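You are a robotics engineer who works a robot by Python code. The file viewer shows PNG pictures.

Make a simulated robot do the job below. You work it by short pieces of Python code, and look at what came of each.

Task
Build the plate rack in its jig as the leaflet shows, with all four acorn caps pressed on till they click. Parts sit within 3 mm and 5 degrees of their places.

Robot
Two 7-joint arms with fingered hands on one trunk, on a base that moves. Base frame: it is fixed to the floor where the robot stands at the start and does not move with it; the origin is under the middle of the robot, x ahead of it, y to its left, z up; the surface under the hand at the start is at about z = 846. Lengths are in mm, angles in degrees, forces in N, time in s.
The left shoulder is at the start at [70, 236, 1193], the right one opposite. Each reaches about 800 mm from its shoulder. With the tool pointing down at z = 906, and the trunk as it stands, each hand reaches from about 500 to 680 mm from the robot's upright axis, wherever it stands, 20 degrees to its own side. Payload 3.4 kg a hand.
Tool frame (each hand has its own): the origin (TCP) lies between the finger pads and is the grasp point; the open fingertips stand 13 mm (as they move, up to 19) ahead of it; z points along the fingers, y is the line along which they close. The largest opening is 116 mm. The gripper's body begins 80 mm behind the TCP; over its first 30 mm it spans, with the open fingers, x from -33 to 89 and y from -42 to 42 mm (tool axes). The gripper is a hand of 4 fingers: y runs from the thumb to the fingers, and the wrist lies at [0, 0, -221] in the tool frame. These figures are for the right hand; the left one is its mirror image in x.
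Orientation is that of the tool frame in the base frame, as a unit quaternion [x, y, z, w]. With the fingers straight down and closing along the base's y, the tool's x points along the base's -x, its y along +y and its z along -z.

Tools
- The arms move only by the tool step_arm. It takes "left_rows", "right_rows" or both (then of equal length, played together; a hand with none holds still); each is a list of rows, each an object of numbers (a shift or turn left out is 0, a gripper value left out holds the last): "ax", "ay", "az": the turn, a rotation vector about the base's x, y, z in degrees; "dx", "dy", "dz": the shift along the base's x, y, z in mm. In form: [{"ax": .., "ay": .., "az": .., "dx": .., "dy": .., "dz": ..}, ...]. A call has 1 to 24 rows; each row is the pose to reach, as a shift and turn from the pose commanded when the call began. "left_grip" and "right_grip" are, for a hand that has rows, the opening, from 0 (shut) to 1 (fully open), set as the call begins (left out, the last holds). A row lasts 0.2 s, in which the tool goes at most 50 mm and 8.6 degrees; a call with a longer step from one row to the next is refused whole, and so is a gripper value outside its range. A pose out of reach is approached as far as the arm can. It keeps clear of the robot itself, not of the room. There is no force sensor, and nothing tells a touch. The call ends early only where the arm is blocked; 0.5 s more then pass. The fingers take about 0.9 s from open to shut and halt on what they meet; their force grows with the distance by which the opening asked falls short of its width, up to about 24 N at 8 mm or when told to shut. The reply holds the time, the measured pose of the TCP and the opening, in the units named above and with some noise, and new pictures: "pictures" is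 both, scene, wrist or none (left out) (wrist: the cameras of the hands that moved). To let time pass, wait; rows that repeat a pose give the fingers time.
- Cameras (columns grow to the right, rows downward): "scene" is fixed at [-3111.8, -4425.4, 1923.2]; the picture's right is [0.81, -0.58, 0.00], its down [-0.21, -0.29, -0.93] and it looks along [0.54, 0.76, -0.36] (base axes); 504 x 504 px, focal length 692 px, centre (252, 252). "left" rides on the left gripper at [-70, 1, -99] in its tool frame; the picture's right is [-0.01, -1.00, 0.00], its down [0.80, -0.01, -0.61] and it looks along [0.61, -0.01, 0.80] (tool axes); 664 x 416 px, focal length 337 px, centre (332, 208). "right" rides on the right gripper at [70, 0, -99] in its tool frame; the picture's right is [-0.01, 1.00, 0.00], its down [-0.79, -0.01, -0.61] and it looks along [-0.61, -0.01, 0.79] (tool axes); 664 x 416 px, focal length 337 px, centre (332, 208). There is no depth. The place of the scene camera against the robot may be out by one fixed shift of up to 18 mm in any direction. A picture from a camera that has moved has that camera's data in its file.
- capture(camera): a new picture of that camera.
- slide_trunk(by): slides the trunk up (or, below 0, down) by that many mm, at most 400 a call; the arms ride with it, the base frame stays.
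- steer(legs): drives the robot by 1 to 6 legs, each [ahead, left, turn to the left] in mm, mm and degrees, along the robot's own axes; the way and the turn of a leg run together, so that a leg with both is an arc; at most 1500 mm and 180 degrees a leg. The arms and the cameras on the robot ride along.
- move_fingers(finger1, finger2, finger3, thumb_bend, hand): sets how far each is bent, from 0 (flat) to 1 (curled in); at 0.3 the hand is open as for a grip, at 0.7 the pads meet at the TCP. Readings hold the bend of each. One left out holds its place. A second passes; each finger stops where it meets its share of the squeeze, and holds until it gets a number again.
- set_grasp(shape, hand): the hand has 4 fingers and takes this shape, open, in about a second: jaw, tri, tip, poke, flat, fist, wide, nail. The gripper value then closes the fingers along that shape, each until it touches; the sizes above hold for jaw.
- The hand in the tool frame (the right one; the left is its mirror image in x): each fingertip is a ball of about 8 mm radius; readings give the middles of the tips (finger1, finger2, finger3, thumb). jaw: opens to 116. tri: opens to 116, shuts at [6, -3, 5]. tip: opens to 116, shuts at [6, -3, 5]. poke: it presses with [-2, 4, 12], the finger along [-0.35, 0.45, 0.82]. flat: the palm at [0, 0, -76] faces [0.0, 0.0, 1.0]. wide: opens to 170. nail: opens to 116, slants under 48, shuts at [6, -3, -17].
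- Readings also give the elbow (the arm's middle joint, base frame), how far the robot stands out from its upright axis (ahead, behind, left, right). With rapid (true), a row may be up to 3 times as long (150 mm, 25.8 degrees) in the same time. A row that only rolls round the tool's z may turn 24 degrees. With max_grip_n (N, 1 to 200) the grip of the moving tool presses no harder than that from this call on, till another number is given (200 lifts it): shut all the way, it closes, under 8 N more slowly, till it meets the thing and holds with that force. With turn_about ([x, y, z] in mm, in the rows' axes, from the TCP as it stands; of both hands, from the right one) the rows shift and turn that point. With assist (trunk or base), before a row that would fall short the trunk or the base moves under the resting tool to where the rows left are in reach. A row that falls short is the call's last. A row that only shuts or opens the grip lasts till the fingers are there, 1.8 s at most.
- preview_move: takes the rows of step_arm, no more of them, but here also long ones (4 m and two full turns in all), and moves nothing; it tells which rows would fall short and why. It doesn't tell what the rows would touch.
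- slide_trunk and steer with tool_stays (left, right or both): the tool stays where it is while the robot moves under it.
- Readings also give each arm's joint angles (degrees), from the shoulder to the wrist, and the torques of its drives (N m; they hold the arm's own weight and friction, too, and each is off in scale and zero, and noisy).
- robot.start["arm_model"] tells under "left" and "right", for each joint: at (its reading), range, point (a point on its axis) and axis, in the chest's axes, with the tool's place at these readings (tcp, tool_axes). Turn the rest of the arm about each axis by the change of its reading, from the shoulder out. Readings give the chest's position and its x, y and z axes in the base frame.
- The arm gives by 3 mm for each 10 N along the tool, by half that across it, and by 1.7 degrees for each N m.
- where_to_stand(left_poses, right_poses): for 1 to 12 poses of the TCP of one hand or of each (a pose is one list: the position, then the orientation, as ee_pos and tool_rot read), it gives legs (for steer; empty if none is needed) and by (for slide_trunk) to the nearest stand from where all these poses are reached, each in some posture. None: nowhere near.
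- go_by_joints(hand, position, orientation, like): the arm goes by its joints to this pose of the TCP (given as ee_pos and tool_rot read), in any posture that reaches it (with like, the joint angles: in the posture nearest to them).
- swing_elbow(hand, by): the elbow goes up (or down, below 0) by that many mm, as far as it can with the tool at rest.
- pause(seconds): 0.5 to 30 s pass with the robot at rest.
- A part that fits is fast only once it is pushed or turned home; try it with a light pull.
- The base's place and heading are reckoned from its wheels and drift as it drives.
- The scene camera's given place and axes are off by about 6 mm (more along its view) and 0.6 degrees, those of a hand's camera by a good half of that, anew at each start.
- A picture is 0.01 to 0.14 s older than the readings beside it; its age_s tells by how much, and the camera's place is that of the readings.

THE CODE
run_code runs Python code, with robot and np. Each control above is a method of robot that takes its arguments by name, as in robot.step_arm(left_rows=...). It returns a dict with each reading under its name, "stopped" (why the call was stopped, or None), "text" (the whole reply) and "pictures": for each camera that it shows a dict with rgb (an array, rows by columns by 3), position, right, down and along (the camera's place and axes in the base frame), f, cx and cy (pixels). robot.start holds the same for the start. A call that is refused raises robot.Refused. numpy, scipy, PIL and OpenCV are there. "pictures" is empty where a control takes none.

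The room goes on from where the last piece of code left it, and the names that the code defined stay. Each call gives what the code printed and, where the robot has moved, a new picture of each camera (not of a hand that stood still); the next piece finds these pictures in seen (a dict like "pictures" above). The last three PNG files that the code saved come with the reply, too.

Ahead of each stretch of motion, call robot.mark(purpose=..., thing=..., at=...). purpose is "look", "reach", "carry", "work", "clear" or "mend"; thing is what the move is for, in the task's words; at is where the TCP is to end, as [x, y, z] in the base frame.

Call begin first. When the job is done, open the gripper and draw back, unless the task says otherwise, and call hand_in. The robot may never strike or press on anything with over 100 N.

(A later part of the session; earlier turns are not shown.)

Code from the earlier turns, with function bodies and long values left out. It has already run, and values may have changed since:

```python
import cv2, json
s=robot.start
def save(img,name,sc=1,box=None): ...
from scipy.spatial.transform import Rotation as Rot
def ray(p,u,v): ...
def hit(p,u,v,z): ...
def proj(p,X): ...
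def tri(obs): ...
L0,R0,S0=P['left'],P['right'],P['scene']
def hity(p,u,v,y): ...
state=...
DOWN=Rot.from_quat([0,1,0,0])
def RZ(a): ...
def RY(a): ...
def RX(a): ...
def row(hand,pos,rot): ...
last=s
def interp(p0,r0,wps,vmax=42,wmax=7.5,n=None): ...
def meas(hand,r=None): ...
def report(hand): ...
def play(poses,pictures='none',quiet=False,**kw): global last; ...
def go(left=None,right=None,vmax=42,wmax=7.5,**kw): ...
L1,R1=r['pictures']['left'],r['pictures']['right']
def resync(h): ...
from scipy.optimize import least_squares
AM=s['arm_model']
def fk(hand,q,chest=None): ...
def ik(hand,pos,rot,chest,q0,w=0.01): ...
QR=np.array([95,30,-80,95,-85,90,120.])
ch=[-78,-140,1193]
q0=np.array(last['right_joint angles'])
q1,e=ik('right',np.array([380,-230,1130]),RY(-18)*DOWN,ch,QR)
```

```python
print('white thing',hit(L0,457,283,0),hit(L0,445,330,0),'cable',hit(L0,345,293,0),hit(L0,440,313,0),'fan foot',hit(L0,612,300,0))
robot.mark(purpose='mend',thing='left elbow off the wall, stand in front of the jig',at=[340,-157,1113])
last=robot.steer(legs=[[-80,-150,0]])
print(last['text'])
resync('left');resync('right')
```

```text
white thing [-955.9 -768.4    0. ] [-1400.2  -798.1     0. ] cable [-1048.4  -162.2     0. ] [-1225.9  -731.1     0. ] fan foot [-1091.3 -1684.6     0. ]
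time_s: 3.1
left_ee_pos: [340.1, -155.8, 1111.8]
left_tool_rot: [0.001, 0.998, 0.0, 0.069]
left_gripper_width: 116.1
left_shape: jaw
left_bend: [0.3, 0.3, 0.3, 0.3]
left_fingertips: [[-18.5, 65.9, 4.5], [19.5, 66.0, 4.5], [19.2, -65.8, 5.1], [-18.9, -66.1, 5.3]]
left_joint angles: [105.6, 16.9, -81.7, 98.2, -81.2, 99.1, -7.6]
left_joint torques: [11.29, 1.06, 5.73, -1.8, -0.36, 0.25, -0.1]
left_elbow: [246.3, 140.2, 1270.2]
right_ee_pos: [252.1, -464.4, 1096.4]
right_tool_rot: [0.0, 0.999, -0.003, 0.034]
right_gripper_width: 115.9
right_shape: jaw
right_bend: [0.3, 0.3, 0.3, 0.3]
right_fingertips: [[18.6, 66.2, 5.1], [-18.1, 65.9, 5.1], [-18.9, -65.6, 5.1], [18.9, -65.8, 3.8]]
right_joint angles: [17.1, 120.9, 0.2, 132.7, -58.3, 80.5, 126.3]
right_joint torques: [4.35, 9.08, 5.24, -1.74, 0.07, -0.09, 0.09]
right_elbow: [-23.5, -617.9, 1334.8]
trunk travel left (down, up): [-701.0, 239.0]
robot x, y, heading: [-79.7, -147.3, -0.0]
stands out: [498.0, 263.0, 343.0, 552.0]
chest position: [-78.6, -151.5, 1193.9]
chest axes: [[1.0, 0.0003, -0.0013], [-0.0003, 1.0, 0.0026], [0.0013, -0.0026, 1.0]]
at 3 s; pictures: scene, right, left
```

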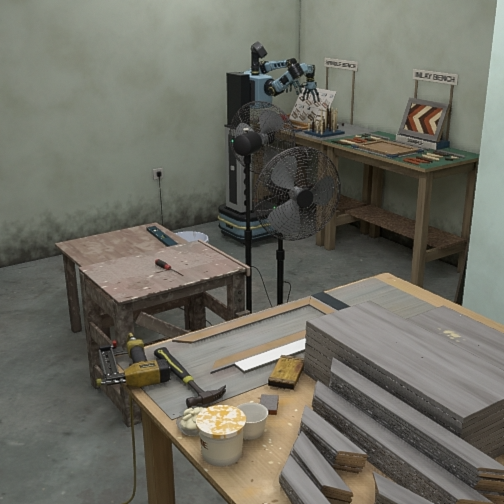

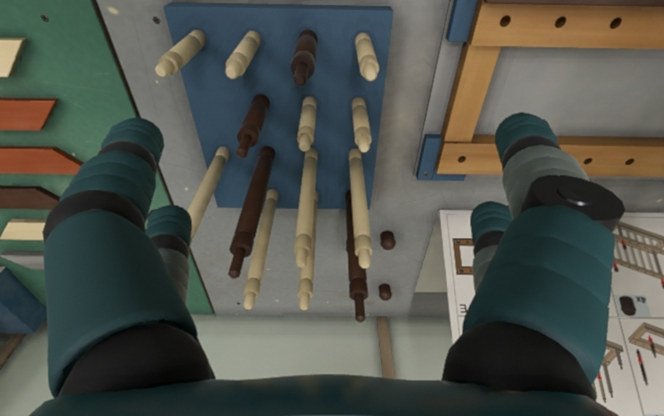

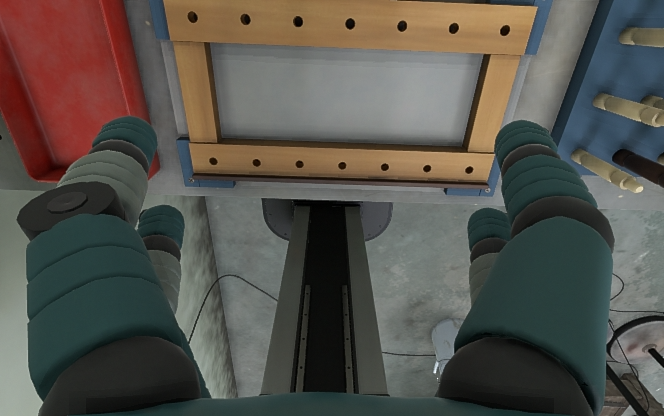

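```python
L2,R2=seen['left'],seen['right']
save(R2['rgb'],'a.png',4,(130,0,430,340))
save(L2['rgb'],'b.png',4,(140,0,560,230))
save(L2['rgb'],'c.png',10,(170,125,300,205))
```

```text
at 3 s; pictures: a.png, b.png, c.png
```

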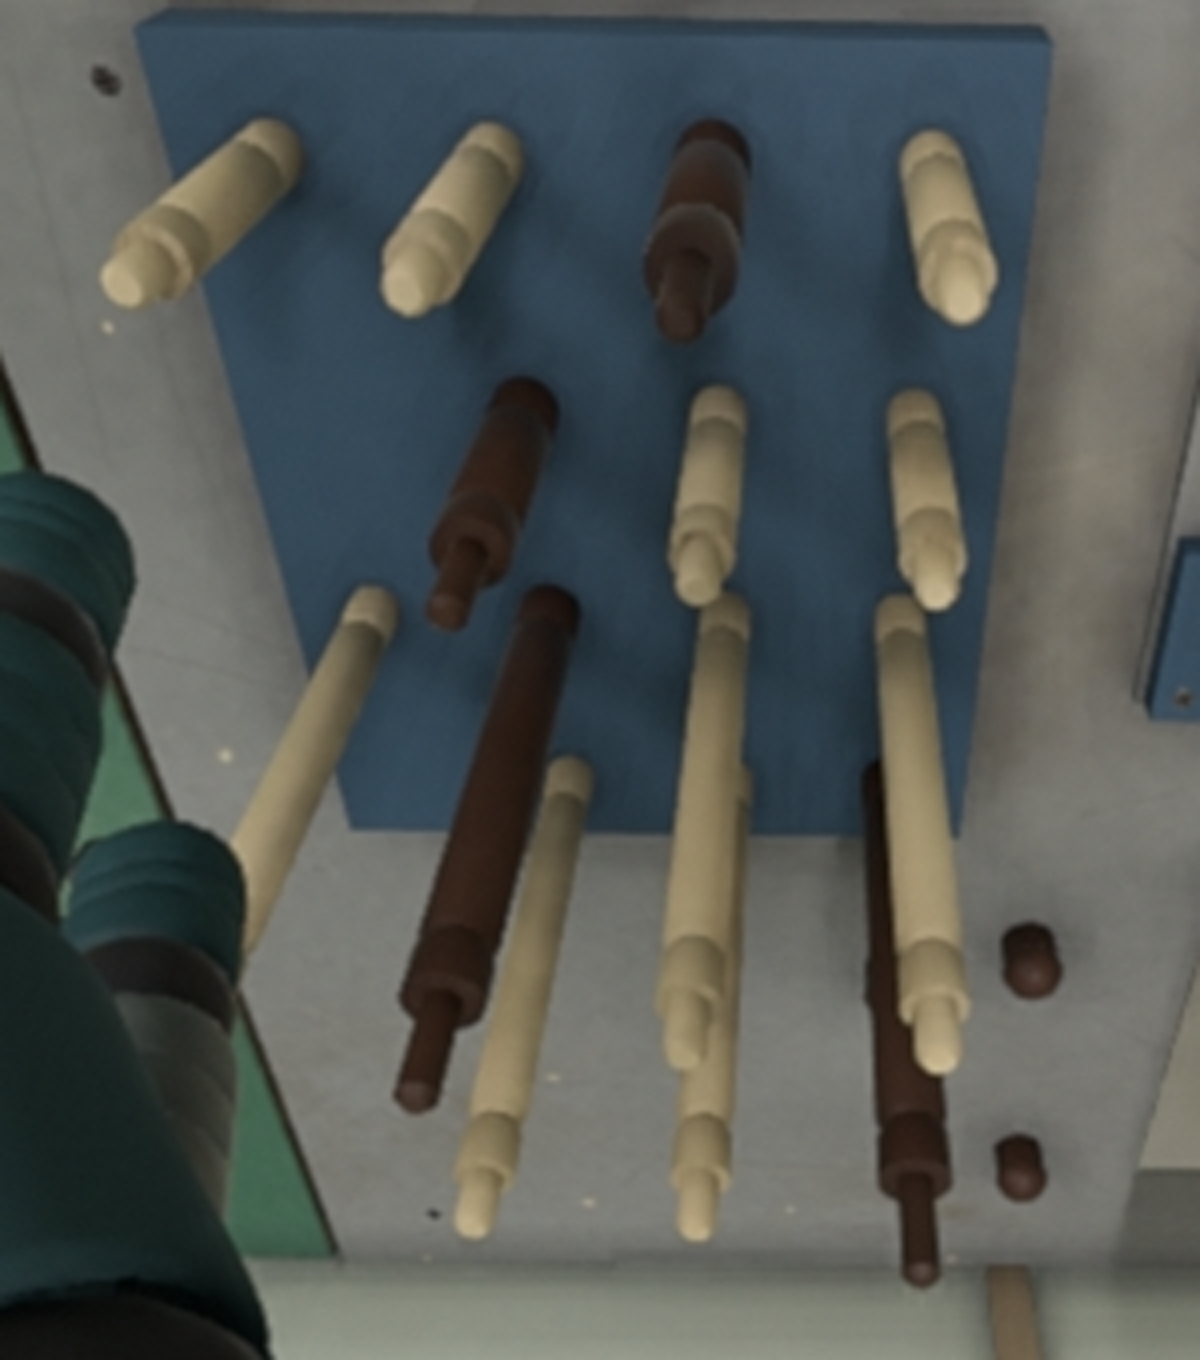

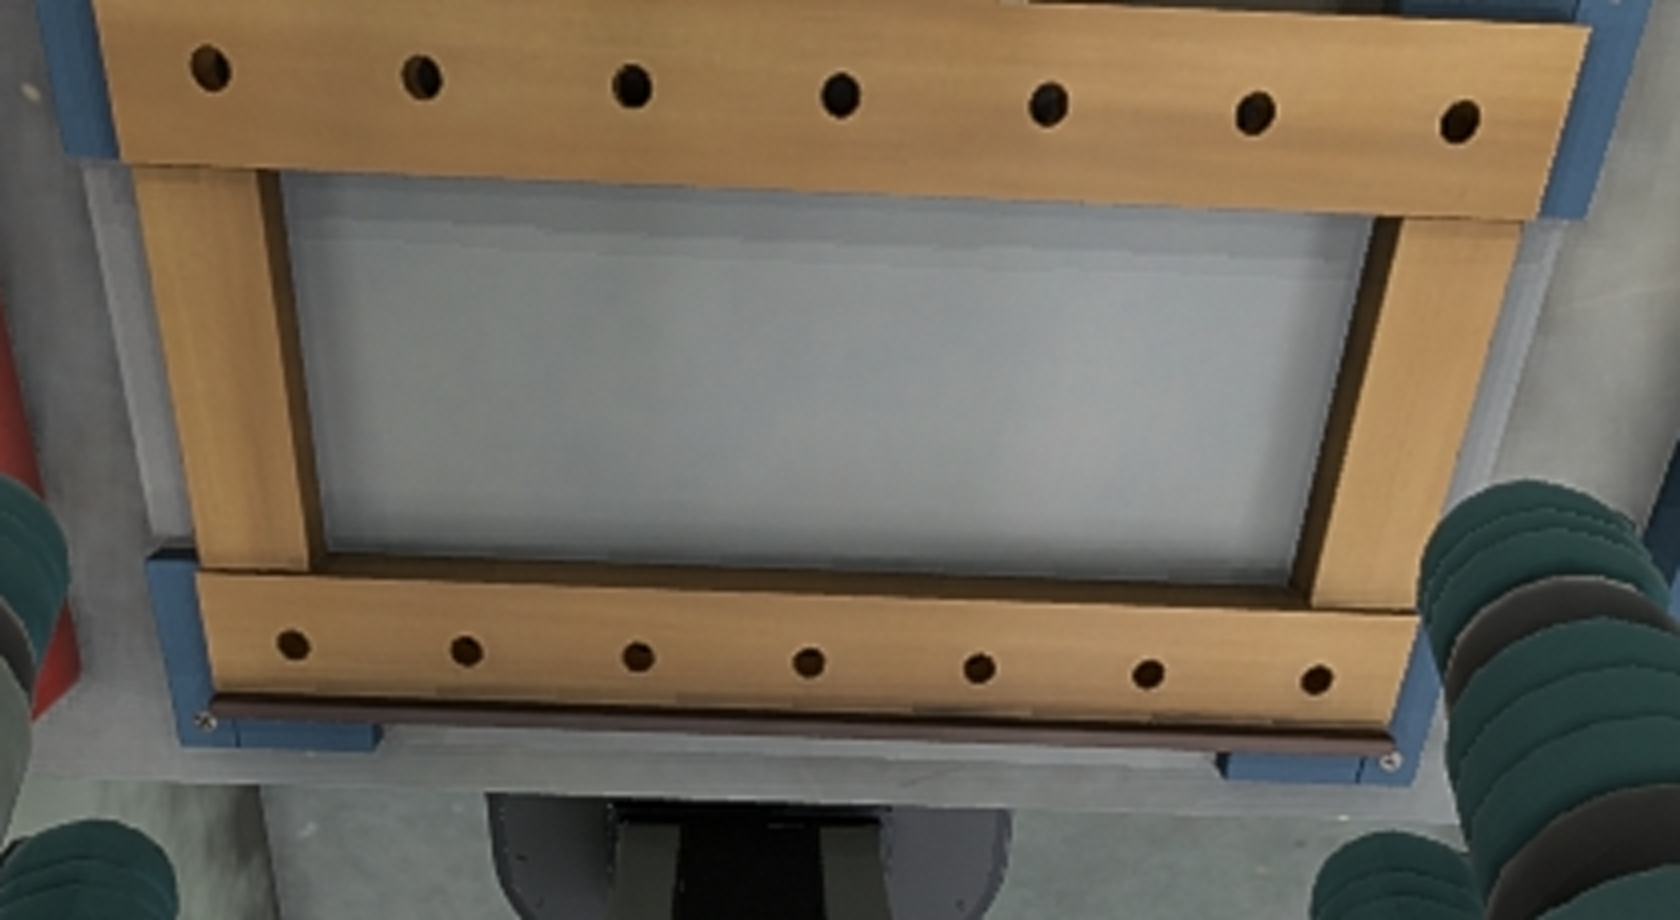

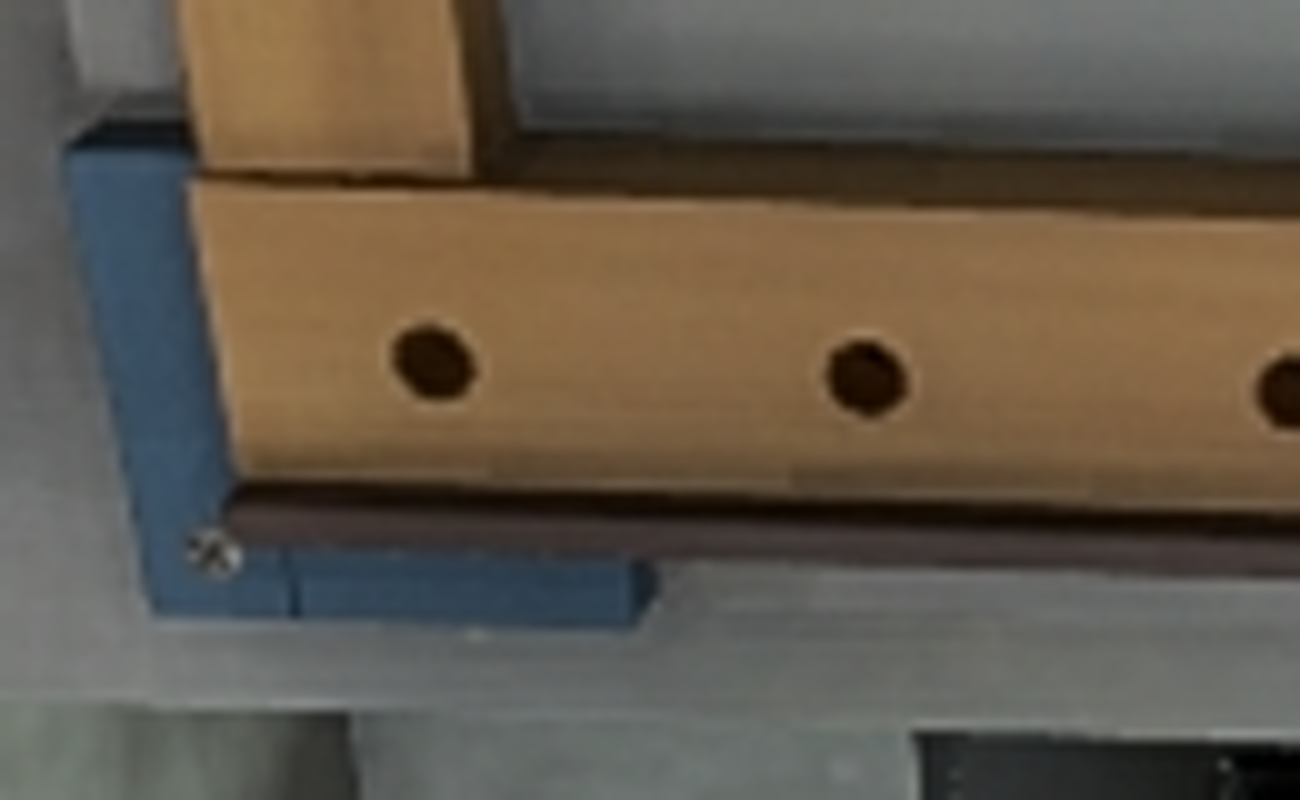

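```python
def wall_y(x): return 351-0.029*(x+626)+15   # socket face + fit to the touch
def elbow_worst(pos,rot,chest=None):
    ch=np.array(chest if chest is not None else last['chest position'])
    S=ch+np.array([67.5,238,0]);W=np.array(pos)-221*rot.apply([0,0,1])
    a,b=275.,303.;d=np.linalg.norm(W-S);u=(W-S)/d
    if d>a+b: return None
    l=(a*a-b*b+d*d)/(2*d);h=np.sqrt(max(a*a-l*l,0))
    C=S+u*l;e=np.array([0,1,0])-u*u[1];e/=np.linalg.norm(e)
    return C+e*h,d
print(wall_y(330),elbow_worst(*state['left']),last['left_elbow'])
for p,q in interp(*state['left'],[([470,-20,1130],RZ(20)*DOWN),([520,190,1130],RZ(45)*DOWN)]):
    print(p,elbow_worst(p,q))
```

```text
338.276 (array([ 237.6,  136.9, 1299.9]), np.float64(424.63143533709155)) [246.3, 140.2, 1270.2]
[ 367.9 -126.7 1115.7] (array([ 236.9,  152.6, 1292.7]), np.float64(438.10457789343826))
[ 395.8  -97.6 1119.6] (array([ 236.2,  163.3, 1286.6]), np.float64(455.3730158332575))
[ 423.6  -68.5 1123.5] (array([ 236.3,  168.5, 1281.6]), np.float64(476.08268553082485))
[ 451.5  -39.4 1127.4] (array([ 237.9,  167.5, 1277.8]), np.float64(499.8534987893223))
[ 473.1   -6.8 1130. ] (array([ 238.4,  169. , 1274.9]), np.float64(517.5663398826362))
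[ 482.5   32.5 1130. ] (array([ 233.3,  185.6, 1271.7]), np.float64(520.8084672333721))
[ 491.9   71.9 1130. ] (array([ 228.9,  197.9, 1268.9]), np.float64(527.1463047440022))
[ 501.3  111.3 1130. ] (array([ 225.9,  205.5, 1266.6]), np.float64(536.4701458323239))
[ 510.6  150.6 1130. ] (array([ 225.6,  207.1, 1265.2]), np.float64(548.6277716578603))
[ 520.  190. 1130.] (array([ 229.6,  198.9, 1265.1]), np.float64(563.4357727372304))
at 3 s; pictures: none, as the robot has not moved
```

```python
robot.mark(purpose='reach',thing='top rail',at=[515,190,1130])
r=go(left=[([470,-20,1130],RZ(20)*DOWN),([515,190,1130],RZ(45)*DOWN)],pictures='wrist')
print(r['left_elbow'],r['stands out'])
L3=r['pictures']['left']
if not r['stopped']:
    tgt=np.array([380,-215,1130.]);rot=RY(-18)*DOWN
    q1,e=ik('right',tgt,rot,last['chest position'],QR);print(q1,e)
    robot.mark(purpose='look',thing='leaflet',at=tgt.tolist())
    last=robot.go_by_joints(hand='right',position=tgt.tolist(),orientation=rot.as_quat().tolist(),like=q1.tolist())
    state['right']=(tgt,rot);report('right')
    R3=robot.capture(camera='right')['pictures']['right']
    save(R3['rgb'][::-1,::-1],'b.png',2.4)
```

```text
left pos [ 513.8  192.6 1133. ] err [-1.2  2.6  3. ] roterr [-0.12, -0.3, -0.08] w 116.1 J [106.0, 34.9, -86.7, 45.6, -89.2, 107.7, -33.9] stop None
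[221.2, 219.4, 1261.3] [667.0, 263.0, 428.0, 549.0]
[105.2  30.8 -80.  106.9 -89.7  98.8 165.9] 0.0023165272254205846
right pos [ 379.2 -215.7 1129.8] err [-0.8 -0.7 -0.2] roterr [0.1, 0.17, 0.13] w 115.9 J [104.8, 30.9, -79.2, 107.4, -89.8, 99.5, 166.3] stop None
at 10 s; pictures: scene, right, left, b.png
```

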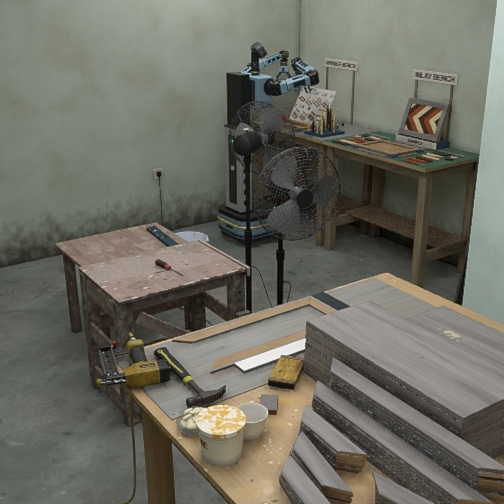

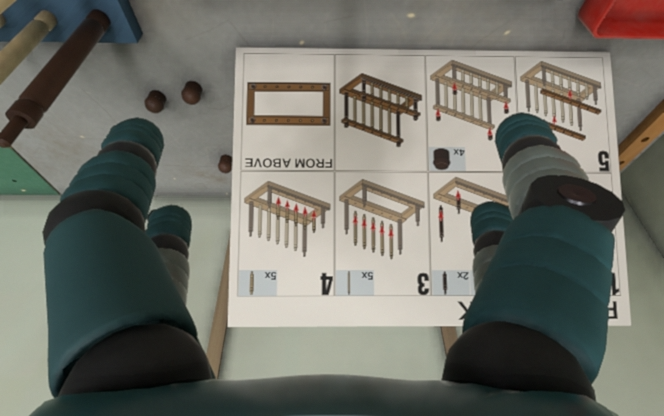

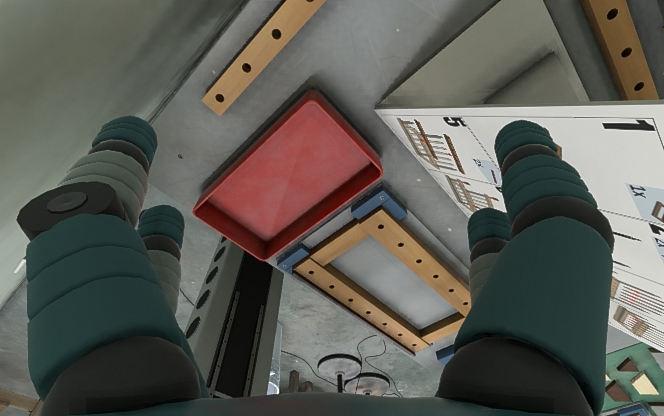

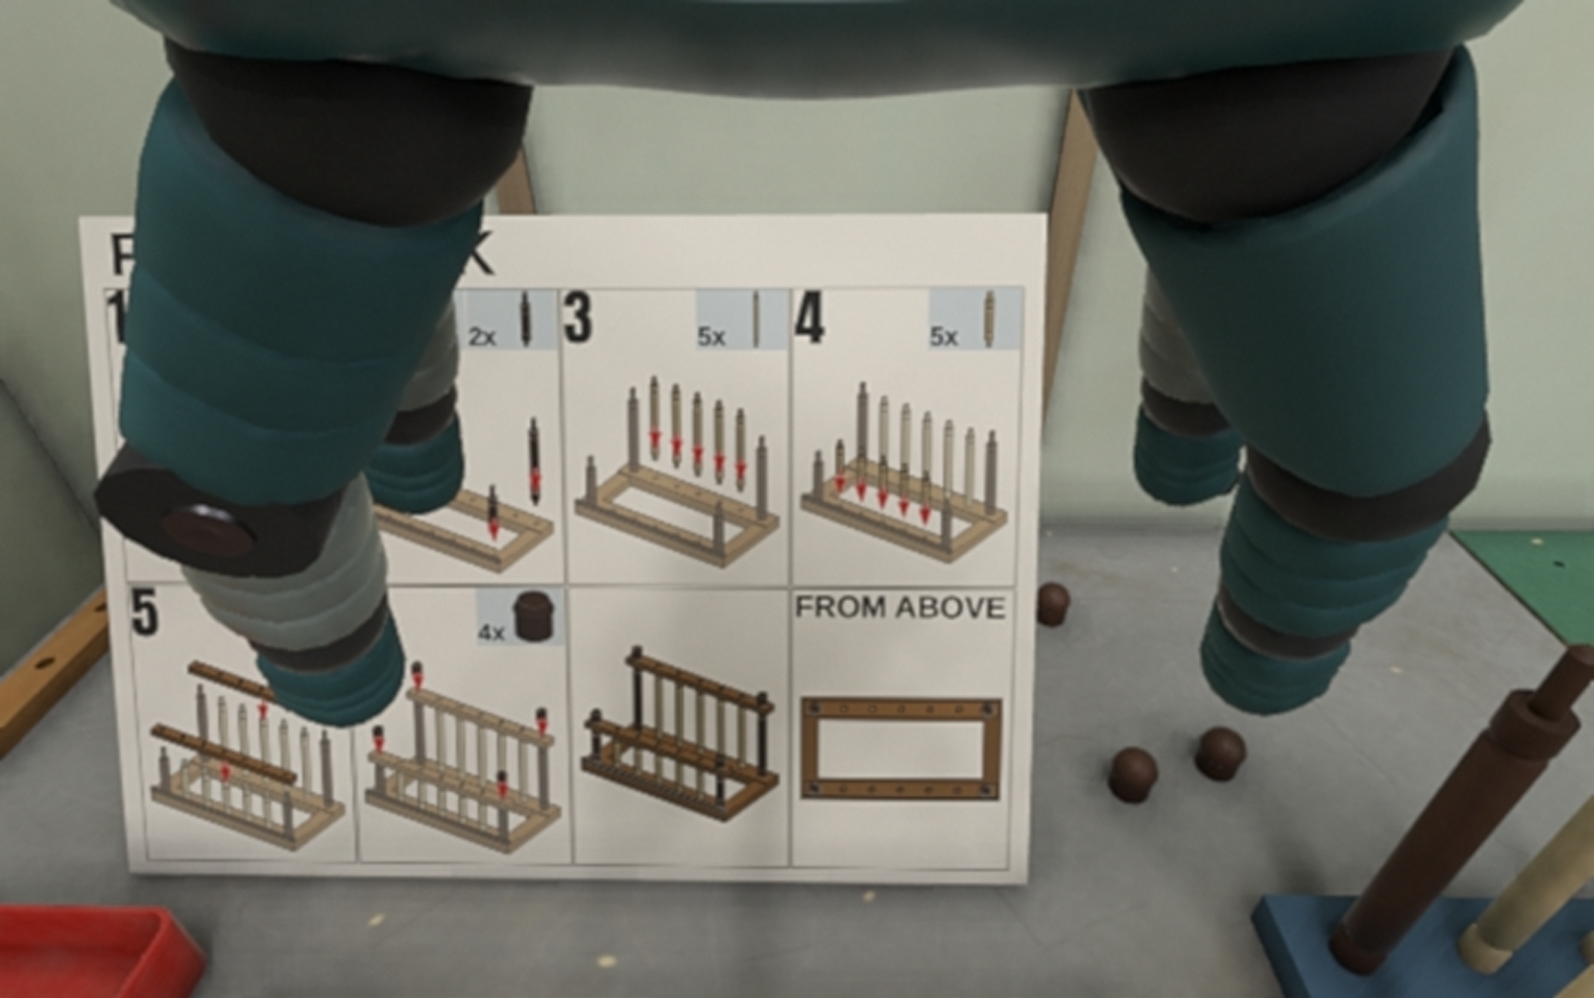

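```python
ims=[robot.capture(camera='right')['pictures']['right']['rgb'].astype(float) for i in range(4)]
av=np.mean(ims,0).astype(np.uint8)[::-1,::-1]
save(av,'a.png',8,(230,115,430,245))
save(av,'b.png',8,(230,240,430,365))
save(av,'c.png',8,(45,240,245,365))
```

```text
at 10 s; pictures: a.png, b.png, c.png
```

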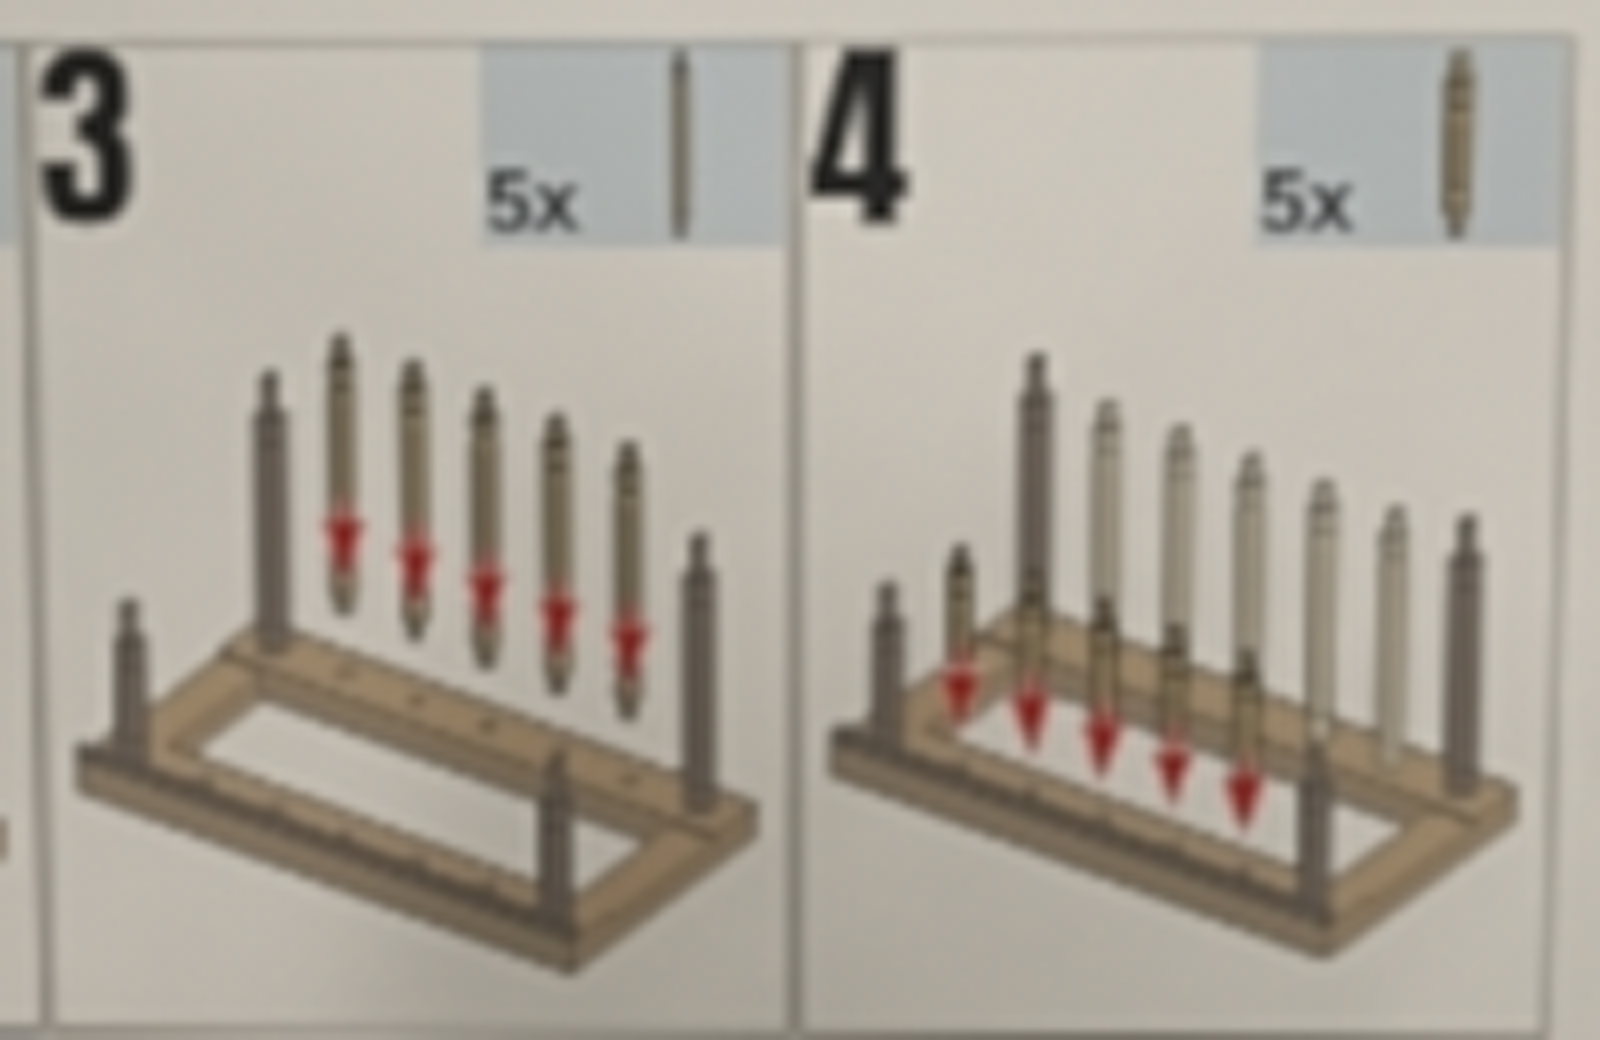

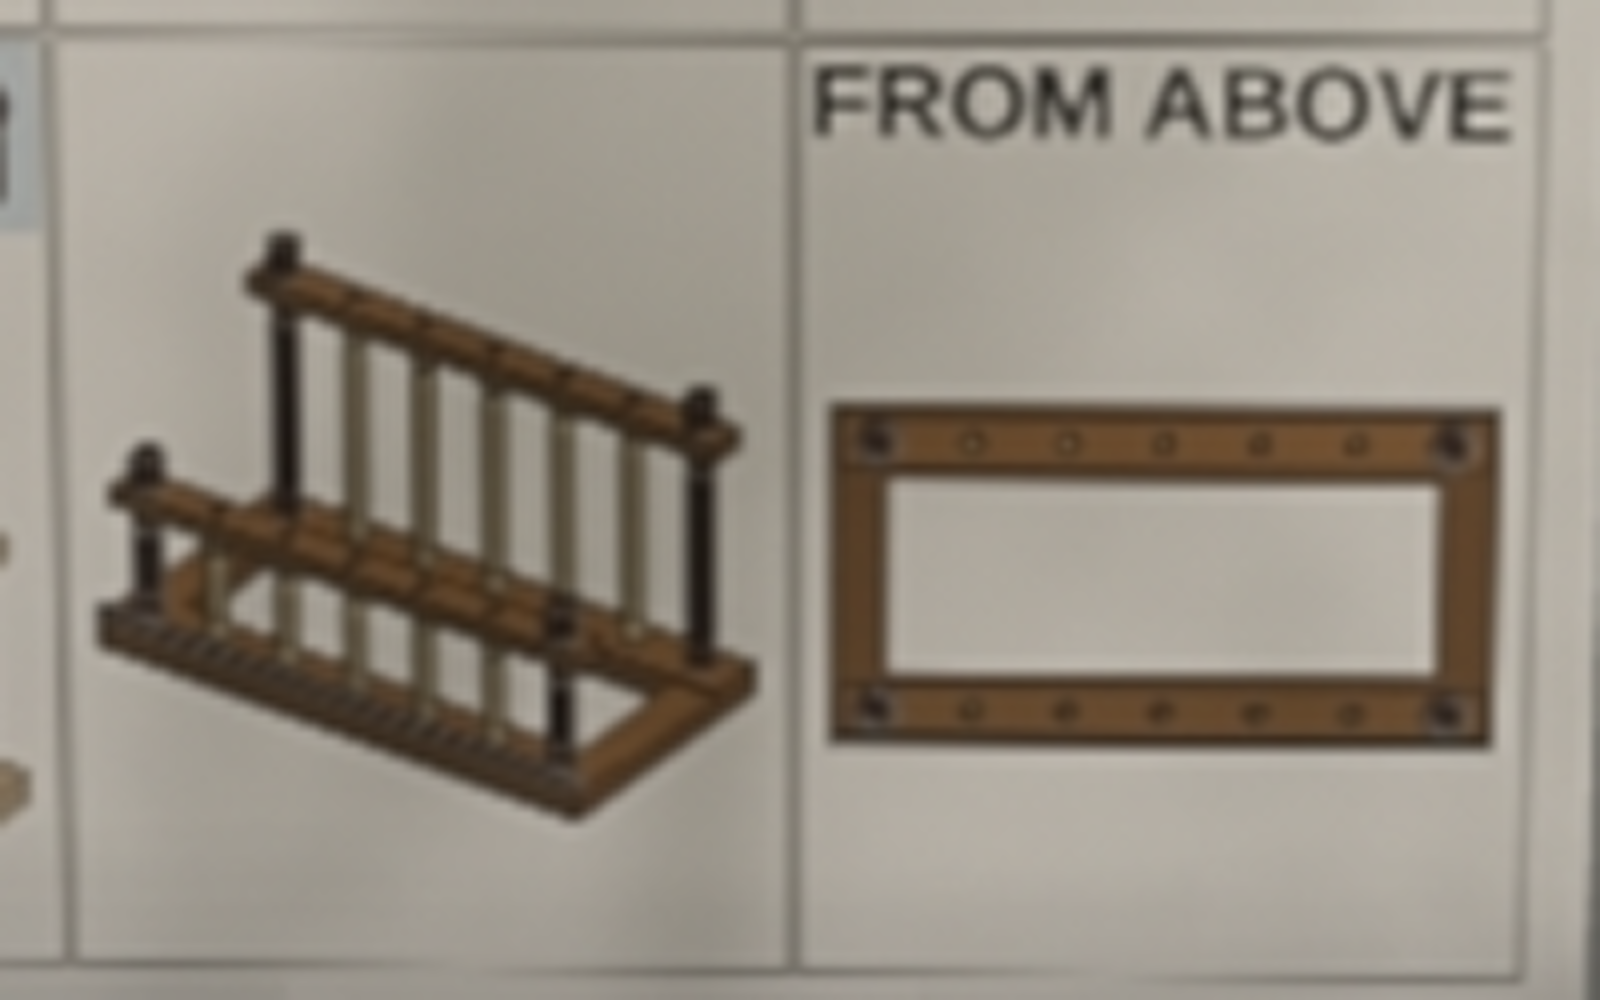

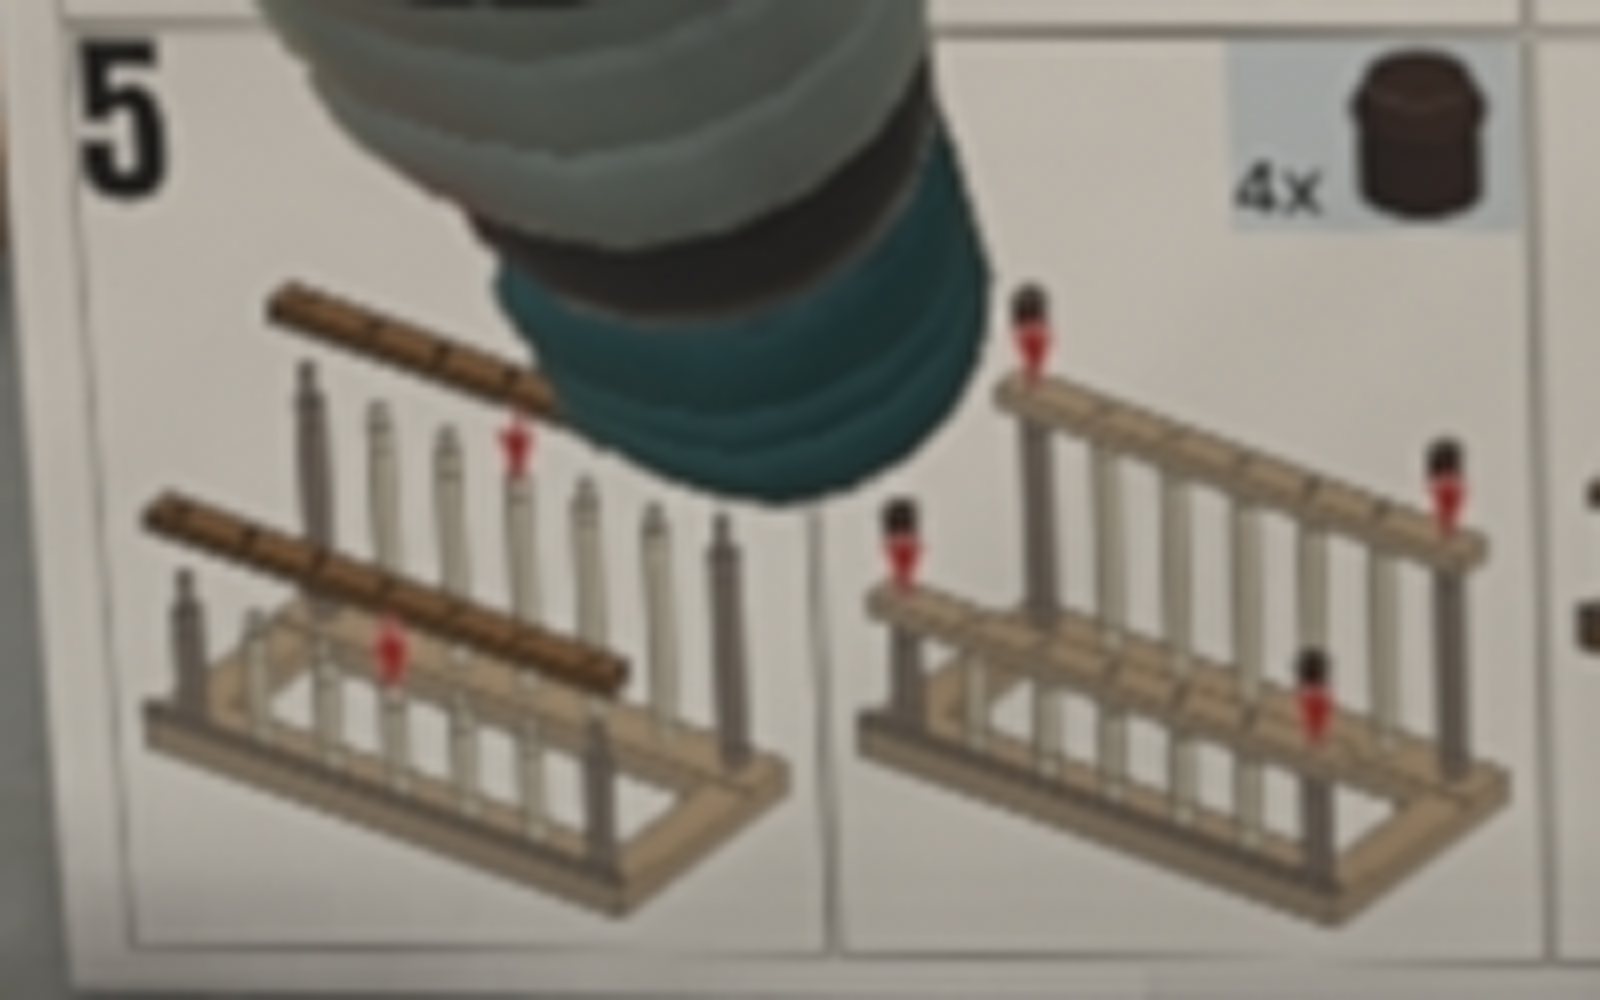

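```python
caps_=[robot.capture(camera='right') for i in range(8)]
print(caps_[0].keys())
np.set_printoptions(precision=2)
for c in caps_[:4]:
    p=c['pictures']['right'];print(c.get('time_s'),c.get('right_ee_pos'),c.get('right_tool_rot'),p['position'],np.round(p['along'],4).tolist())
A=np.array([c['pictures']['right']['position'] for c in caps_]);print(A.std(0))
A=np.array([c['pictures']['right']['along'] for c in caps_]);print(np.degrees(A.std(0)))
print(caps_[0]['text'])
```

```text
dict_keys(['stopped', 'text', 'taken', 'pictures'])
None None None [ 281.7 -214.4 1201.1] [0.8206, -0.0025, -0.5716]
None None None [ 281.7 -214.4 1201.1] [0.8206, -0.0025, -0.5716]
None None None [ 281.7 -214.4 1201.1] [0.8206, -0.0025, -0.5716]
None None None [ 281.7 -214.4 1201.1] [0.8206, -0.0025, -0.5716]
[0. 0. 0.]
[0. 0. 0.]
taken
at 10 s; pictures: none, as the robot has not moved
```

```python
def mount(p,pos,quat):
    Rm=Rot.from_quat(quat).as_matrix()
    return Rm.T@(np.array(p['position'])-np.array(pos)), Rm.T@np.array([p['right'],p['down'],p['along']]).T
np.set_printoptions(precision=4)
for p,pos,q in [(R0,s['right_ee_pos'],s['right_tool_rot']),(R1,[332.2,-316.0,1097.1],[-0.001,0.999,-0.001,0.035]),(R2,[252.1,-464.4,1096.4],[0.0,0.999,-0.003,0.034]),(R3,last['right_ee_pos'],last['right_tool_rot']),
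                (L0,s['left_ee_pos'],s['left_tool_rot']),(L1,[420.2,-7.2,1113.2],[0.001,0.998,0.0,0.067]),(L2,[340.1,-155.8,1111.8],[0.001,0.998,0.0,0.069]),(L3,r['left_ee_pos'],r['left_tool_rot'])]:
    t,M=mount(p,pos,q);print(t,M.T.ravel())
np.set_printoptions(precision=1)
def dark_blob(img,u,v,rad=9):
    """sub-pixel centre of a hole (dark on wood); pixel centres at +0.5"""
    g=img[...,0].astype(float)
    for it in range(2):
        x0,y0=int(round(u))-rad,int(round(v))-rad
        if x0<0 or y0<0 or x0+2*rad+1>g.shape[1] or y0+2*rad+1>g.shape[0]: return None
        w=g[y0:y0+2*rad+1,x0:x0+2*rad+1]
        W=cv2.resize(w,None,fx=6,fy=6,interpolation=cv2.INTER_CUBIC)
        bg=np.median(np.r_[W[0],W[-1],W[:,0],W[:,-1]]);lo=np.percentile(W,2)
        m=(W<lo+0.68*(bg-lo)).astype(np.uint8)
        n,lab,st,ce=cv2.connectedComponentsWithStats(m)
        if n<2: return None
        k=1+np.argmin(np.linalg.norm(ce[1:]-W.shape[0]/2,axis=1)+1000*(st[1:,4]<300))
        u,v=x0+(ce[k][0]+.5)/6,y0+(ce[k][1]+.5)/6
    return u,v,2*np.sqrt(st[k,4]/np.pi)/6
def holes_model(fr):
    x,y,z,yaw,pitch,dist=fr;c,s_=np.cos(np.radians(yaw)),np.sin(np.radians(yaw))
    H={}
    for row_,dx in (('B',dist/2),('F',-dist/2)):
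        for i in range(7):
            dy=(3-i)*pitch;H[row_+str(i)]=np.array([x+c*dx-s_*dy,y+s_*dx+c*dy,z])
    return H
fr0=[319.6,-170.5,865,-1.7,48.1,140.7]
H=holes_model(fr0)
def find_holes(p,H,names=None,rad=9):
    out={}
    for k,X in H.items():
        if names and k not in names: continue
        u,v=proj(p,X)
        b=dark_blob(p['rgb'],u,v,rad)
        if b is not None and np.hypot(b[0]-u,b[1]-v)<6 and 4<b[2]<2*rad-4:
            c=p['rgb'][int(b[1])-rad:int(b[1])+rad+1,int(b[0])-rad:int(b[0])+rad+1].astype(float)
            ring=np.r_[c[0],c[-1],c[:,0],c[:,-1]]
            if np.mean((ring[:,0]>1.4*ring[:,2])&(ring[:,0]>80))>0.8: out[k]=b
    return out
OBS={}
for n,p in dict(L0=L0,L1=L1,L2=L2,L3=L3,R0=R0,R1=R1,R2=R2).items():
    OBS[n]=find_holes(p,H,rad=9 if n!='L3' else 6);print(n,{k:np.round(np.r_[np.array(v[:2])-proj(p,H[k]),v[2]],1).tolist() for k,v in OBS[n].items()})
```

```text
[ 71.2963   0.2    -98.0576] [-0.0098  1.     -0.0006 -0.7936 -0.0081 -0.6083 -0.6083 -0.0055  0.7937]
[ 69.6982   2.8549 -98.1243] [-0.0126  0.9999  0.0003 -0.7952 -0.0099 -0.6063 -0.6062 -0.0078  0.7952]
[ 70.0201   0.9282 -97.694 ] [-0.0103  0.9999 -0.0013 -0.7959 -0.0089 -0.6053 -0.6054 -0.0052  0.7959]
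[ 70.9794   1.6416 -97.7285] [-0.0084  1.      0.0003 -0.7953 -0.0065 -0.6061 -0.6061 -0.0053  0.7954]
[-69.8046  -0.6023 -98.9814] [-0.0101 -1.     -0.      0.7969 -0.008  -0.604   0.604  -0.0061  0.7969]
[ -69.2211   -0.0753 -100.2471] [-0.0082 -1.     -0.0007  0.7963 -0.0061 -0.605   0.605  -0.0055  0.7963]
[-69.7199  -0.2747 -99.9563] [-0.0077 -1.      0.0015  0.7944 -0.0071 -0.6074  0.6074 -0.0035  0.7944]
[-69.0865   0.9864 -99.6569] [-0.0068 -1.0001  0.0019  0.7944 -0.0066 -0.6074  0.6074 -0.0027  0.7944]
L0 {'B0': [-0.0, 0.4, 9.9], 'B1': [0.1, 0.4, 9.8], 'B2': [0.3, 0.4, 9.7], 'B3': [0.4, 0.4, 9.7], 'B4': [0.5, 0.4, 9.7], 'B5': [0.6, 0.4, 9.6], 'B6': [0.6, 0.4, 9.5], 'F0': [0.0, 0.6, 6.9], 'F1': [0.2, 0.5, 6.9], 'F2': [0.2, 0.5, 6.9], 'F3': [0.3, 0.5, 6.9], 'F4': [0.5, 0.4, 6.8], 'F5': [0.5, 0.5, 6.7]}
L1 {'B0': [0.5, 0.8, 8.9], 'B1': [0.7, 1.0, 8.7], 'B2': [0.9, 1.0, 8.8], 'B3': [1.0, 1.1, 8.7], 'B4': [1.1, 1.2, 8.7], 'B5': [1.2, 1.4, 8.7], 'B6': [1.3, 1.3, 8.7], 'F0': [0.3, 0.9, 6.8], 'F1': [0.3, 1.0, 6.8], 'F2': [0.5, 1.1, 6.7]}
L2 {'B0': [-0.3, -0.6, 10.8], 'B1': [-0.1, -0.5, 10.7], 'B2': [0.2, -0.4, 10.6], 'B3': [0.3, -0.3, 10.6], 'B4': [0.5, -0.1, 10.5], 'B5': [0.7, 0.1, 10.6], 'B6': [0.7, 0.2, 10.4], 'F0': [-0.5, -0.1, 8.1], 'F1': [-0.2, 0.0, 8.0], 'F2': [-0.0, 0.0, 8.0], 'F3': [0.1, 0.0, 8.0], 'F4': [0.2, 0.1, 7.9], 'F5': [0.3, 0.1, 7.8], 'F6': [0.4, 0.2, 7.8]}
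L3 {'B0': [-0.8, 2.0, 5.5], 'B1': [-0.8, 2.0, 5.1], 'B2': [-0.7, 2.0, 4.8], 'B3': [-0.9, 2.1, 4.4], 'B4': [-1.0, 2.0, 4.2], 'B5': [-1.0, 2.0, 4.0], 'F0': [-0.7, 1.6, 4.7], 'F1': [-0.8, 1.7, 4.4], 'F2': [-0.8, 1.8, 4.2]}
R0 {'B0': [-2.9, 0.2, 8.7], 'B1': [-2.8, 0.4, 8.6], 'B4': [-2.1, 1.1, 8.8], 'B5': [-1.9, 1.1, 8.9], 'B6': [-1.6, 1.5, 8.9]}
R1 {'B0': [-3.1, -2.4, 9.2], 'B1': [-3.3, -2.2, 9.2], 'B2': [-3.4, -2.0, 9.2], 'B3': [-3.5, -1.8, 9.2], 'B4': [-3.5, -1.7, 9.2], 'B5': [-3.5, -1.6, 9.4], 'B6': [-3.2, -1.3, 9.4]}
R2 {'B2': [-3.4, 0.2, 7.5], 'B3': [-3.2, 0.3, 7.2], 'B6': [-2.5, 0.7, 7.5], 'F5': [-5.4, 1.9, 11.2], 'F6': [-4.8, 2.2, 11.4]}
at 10 s; pictures: none, as the robot has not moved
```

```python
def c4(x,y): return 130+x/4,y/4
def f2(x,y,k=2): return 664-x/k,416-y/k
print('darklong3 tip',tri([(R2,*c4(920,1272)),(R0,*f2(914,243)),(R3,*f2(1583,655,2.4))]))
print('short(1,3) tip',tri([(R2,*c4(936,591)),(R0,*f2(910,655)),(R1,*f2(1236,897,2.4))]))
print('short(1,2) tip',tri([(R2,*c4(697,587)),(R0,*f2(1053,657)),(R1,*f2(1412,900,2.4))]))
print('darkshort(1,1) tip',tri([(R2,*c4(446,611)),(R0,*f2(1217,647))]))
print('darklong(2,1) tip',tri([(R2,*c4(415,1095)),(R0,*f2(1283,372))]))
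print('long(2,2) tip',tri([(R2,*c4(684,1052)),(R1,*f2(1468,572,2.4))]))
print('long(3,2) tip',tri([(R2,*c4(696,1226)),(R1,*f2(1525,418,2.4))]))
print('stand corner',tri([(R2,*c4(960,835)),(R0,*f2(781,454)),(R1,*f2(1010,628,2.4)),(R3,*f2(1268,897,2.4))]))
print('cap',tri([(R2,*c4(1032,968)),(R0,*f2(717,369)),(R1,*f2(926,522,2.4)),(R3,*f2(1133,768,2.4))]))
print('cap',tri([(R0,*f2(791,354)),(R1,*f2(1013,505,2.4)),(R3,*f2(1221,749,2.4))]))
print('cap',tri([(R2,*c4(1021,1174)),(R0,*f2(698,243)),(R1,*f2(891,371,2.4)),(R3,*f2(1052,598,2.4))]))
print('leaflet top right',tri([(R3,*f2(1046,213,2.4)),(S0,336,91)]))
save(R0['rgb'],'a.png',5,(0,0,300,310))
save(L3['rgb'],'b.png',4,(360,0,664,260))
```

```text
darklong3 tip (array([ 446.2, -441.6, 1028.8]), [[-0.1, 0.8], [-0.4, 0.2], [0.6, -1.2]])
short(1,3) tip (array([ 322.7, -437.9,  943.5]), [[1.0, -0.9], [-2.6, -0.8], [1.9, 2.1]])
short(1,2) tip (array([ 321.3, -488. ,  943.6]), [[0.6, -0.8], [-1.7, -0.9], [1.3, 2.1]])
darkshort(1,1) tip (array([ 321.5, -539. ,  953.6]), [[-0.1, 0.2], [0.1, -0.3]])
darklong(2,1) tip (array([ 381.3, -540.4, 1029.4]), [[-0.1, 0.2], [0.1, -0.3]])
long(2,2) tip (array([ 379.1, -489.6, 1020.1]), [[0.2, -0.7], [-0.4, 0.8]])
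long(3,2) tip (array([ 393.4, -487.1, 1055. ]), [[-1.4, 6.1], [3.6, -7.2]])
stand corner (array([ 467.6, -418.1,  857.7]), [[-0.5, 0.4], [0.1, -0.6], [0.5, 2.0], [-0.6, -2.3]])
cap (array([ 540.2, -386.2,  850.1]), [[-0.2, 0.8], [-0.8, -1.0], [1.0, 1.5], [-0.1, -1.5]])
cap (array([ 551.8, -436.3,  851.3]), [[-0.5, -1.2], [0.7, 1.9], [-0.3, -0.7]])
cap (array([ 668.2, -378.4,  851.2]), [[-0.2, 0.9], [-0.4, -1.5], [0.6, 1.7], [0.0, -1.3]])
leaflet top right (array([ 634.6, -321.8, 1129.3]), [[-3.8, 27.0], [-0.8, 3.2]])
at 10 s; pictures: a.png, b.png
```

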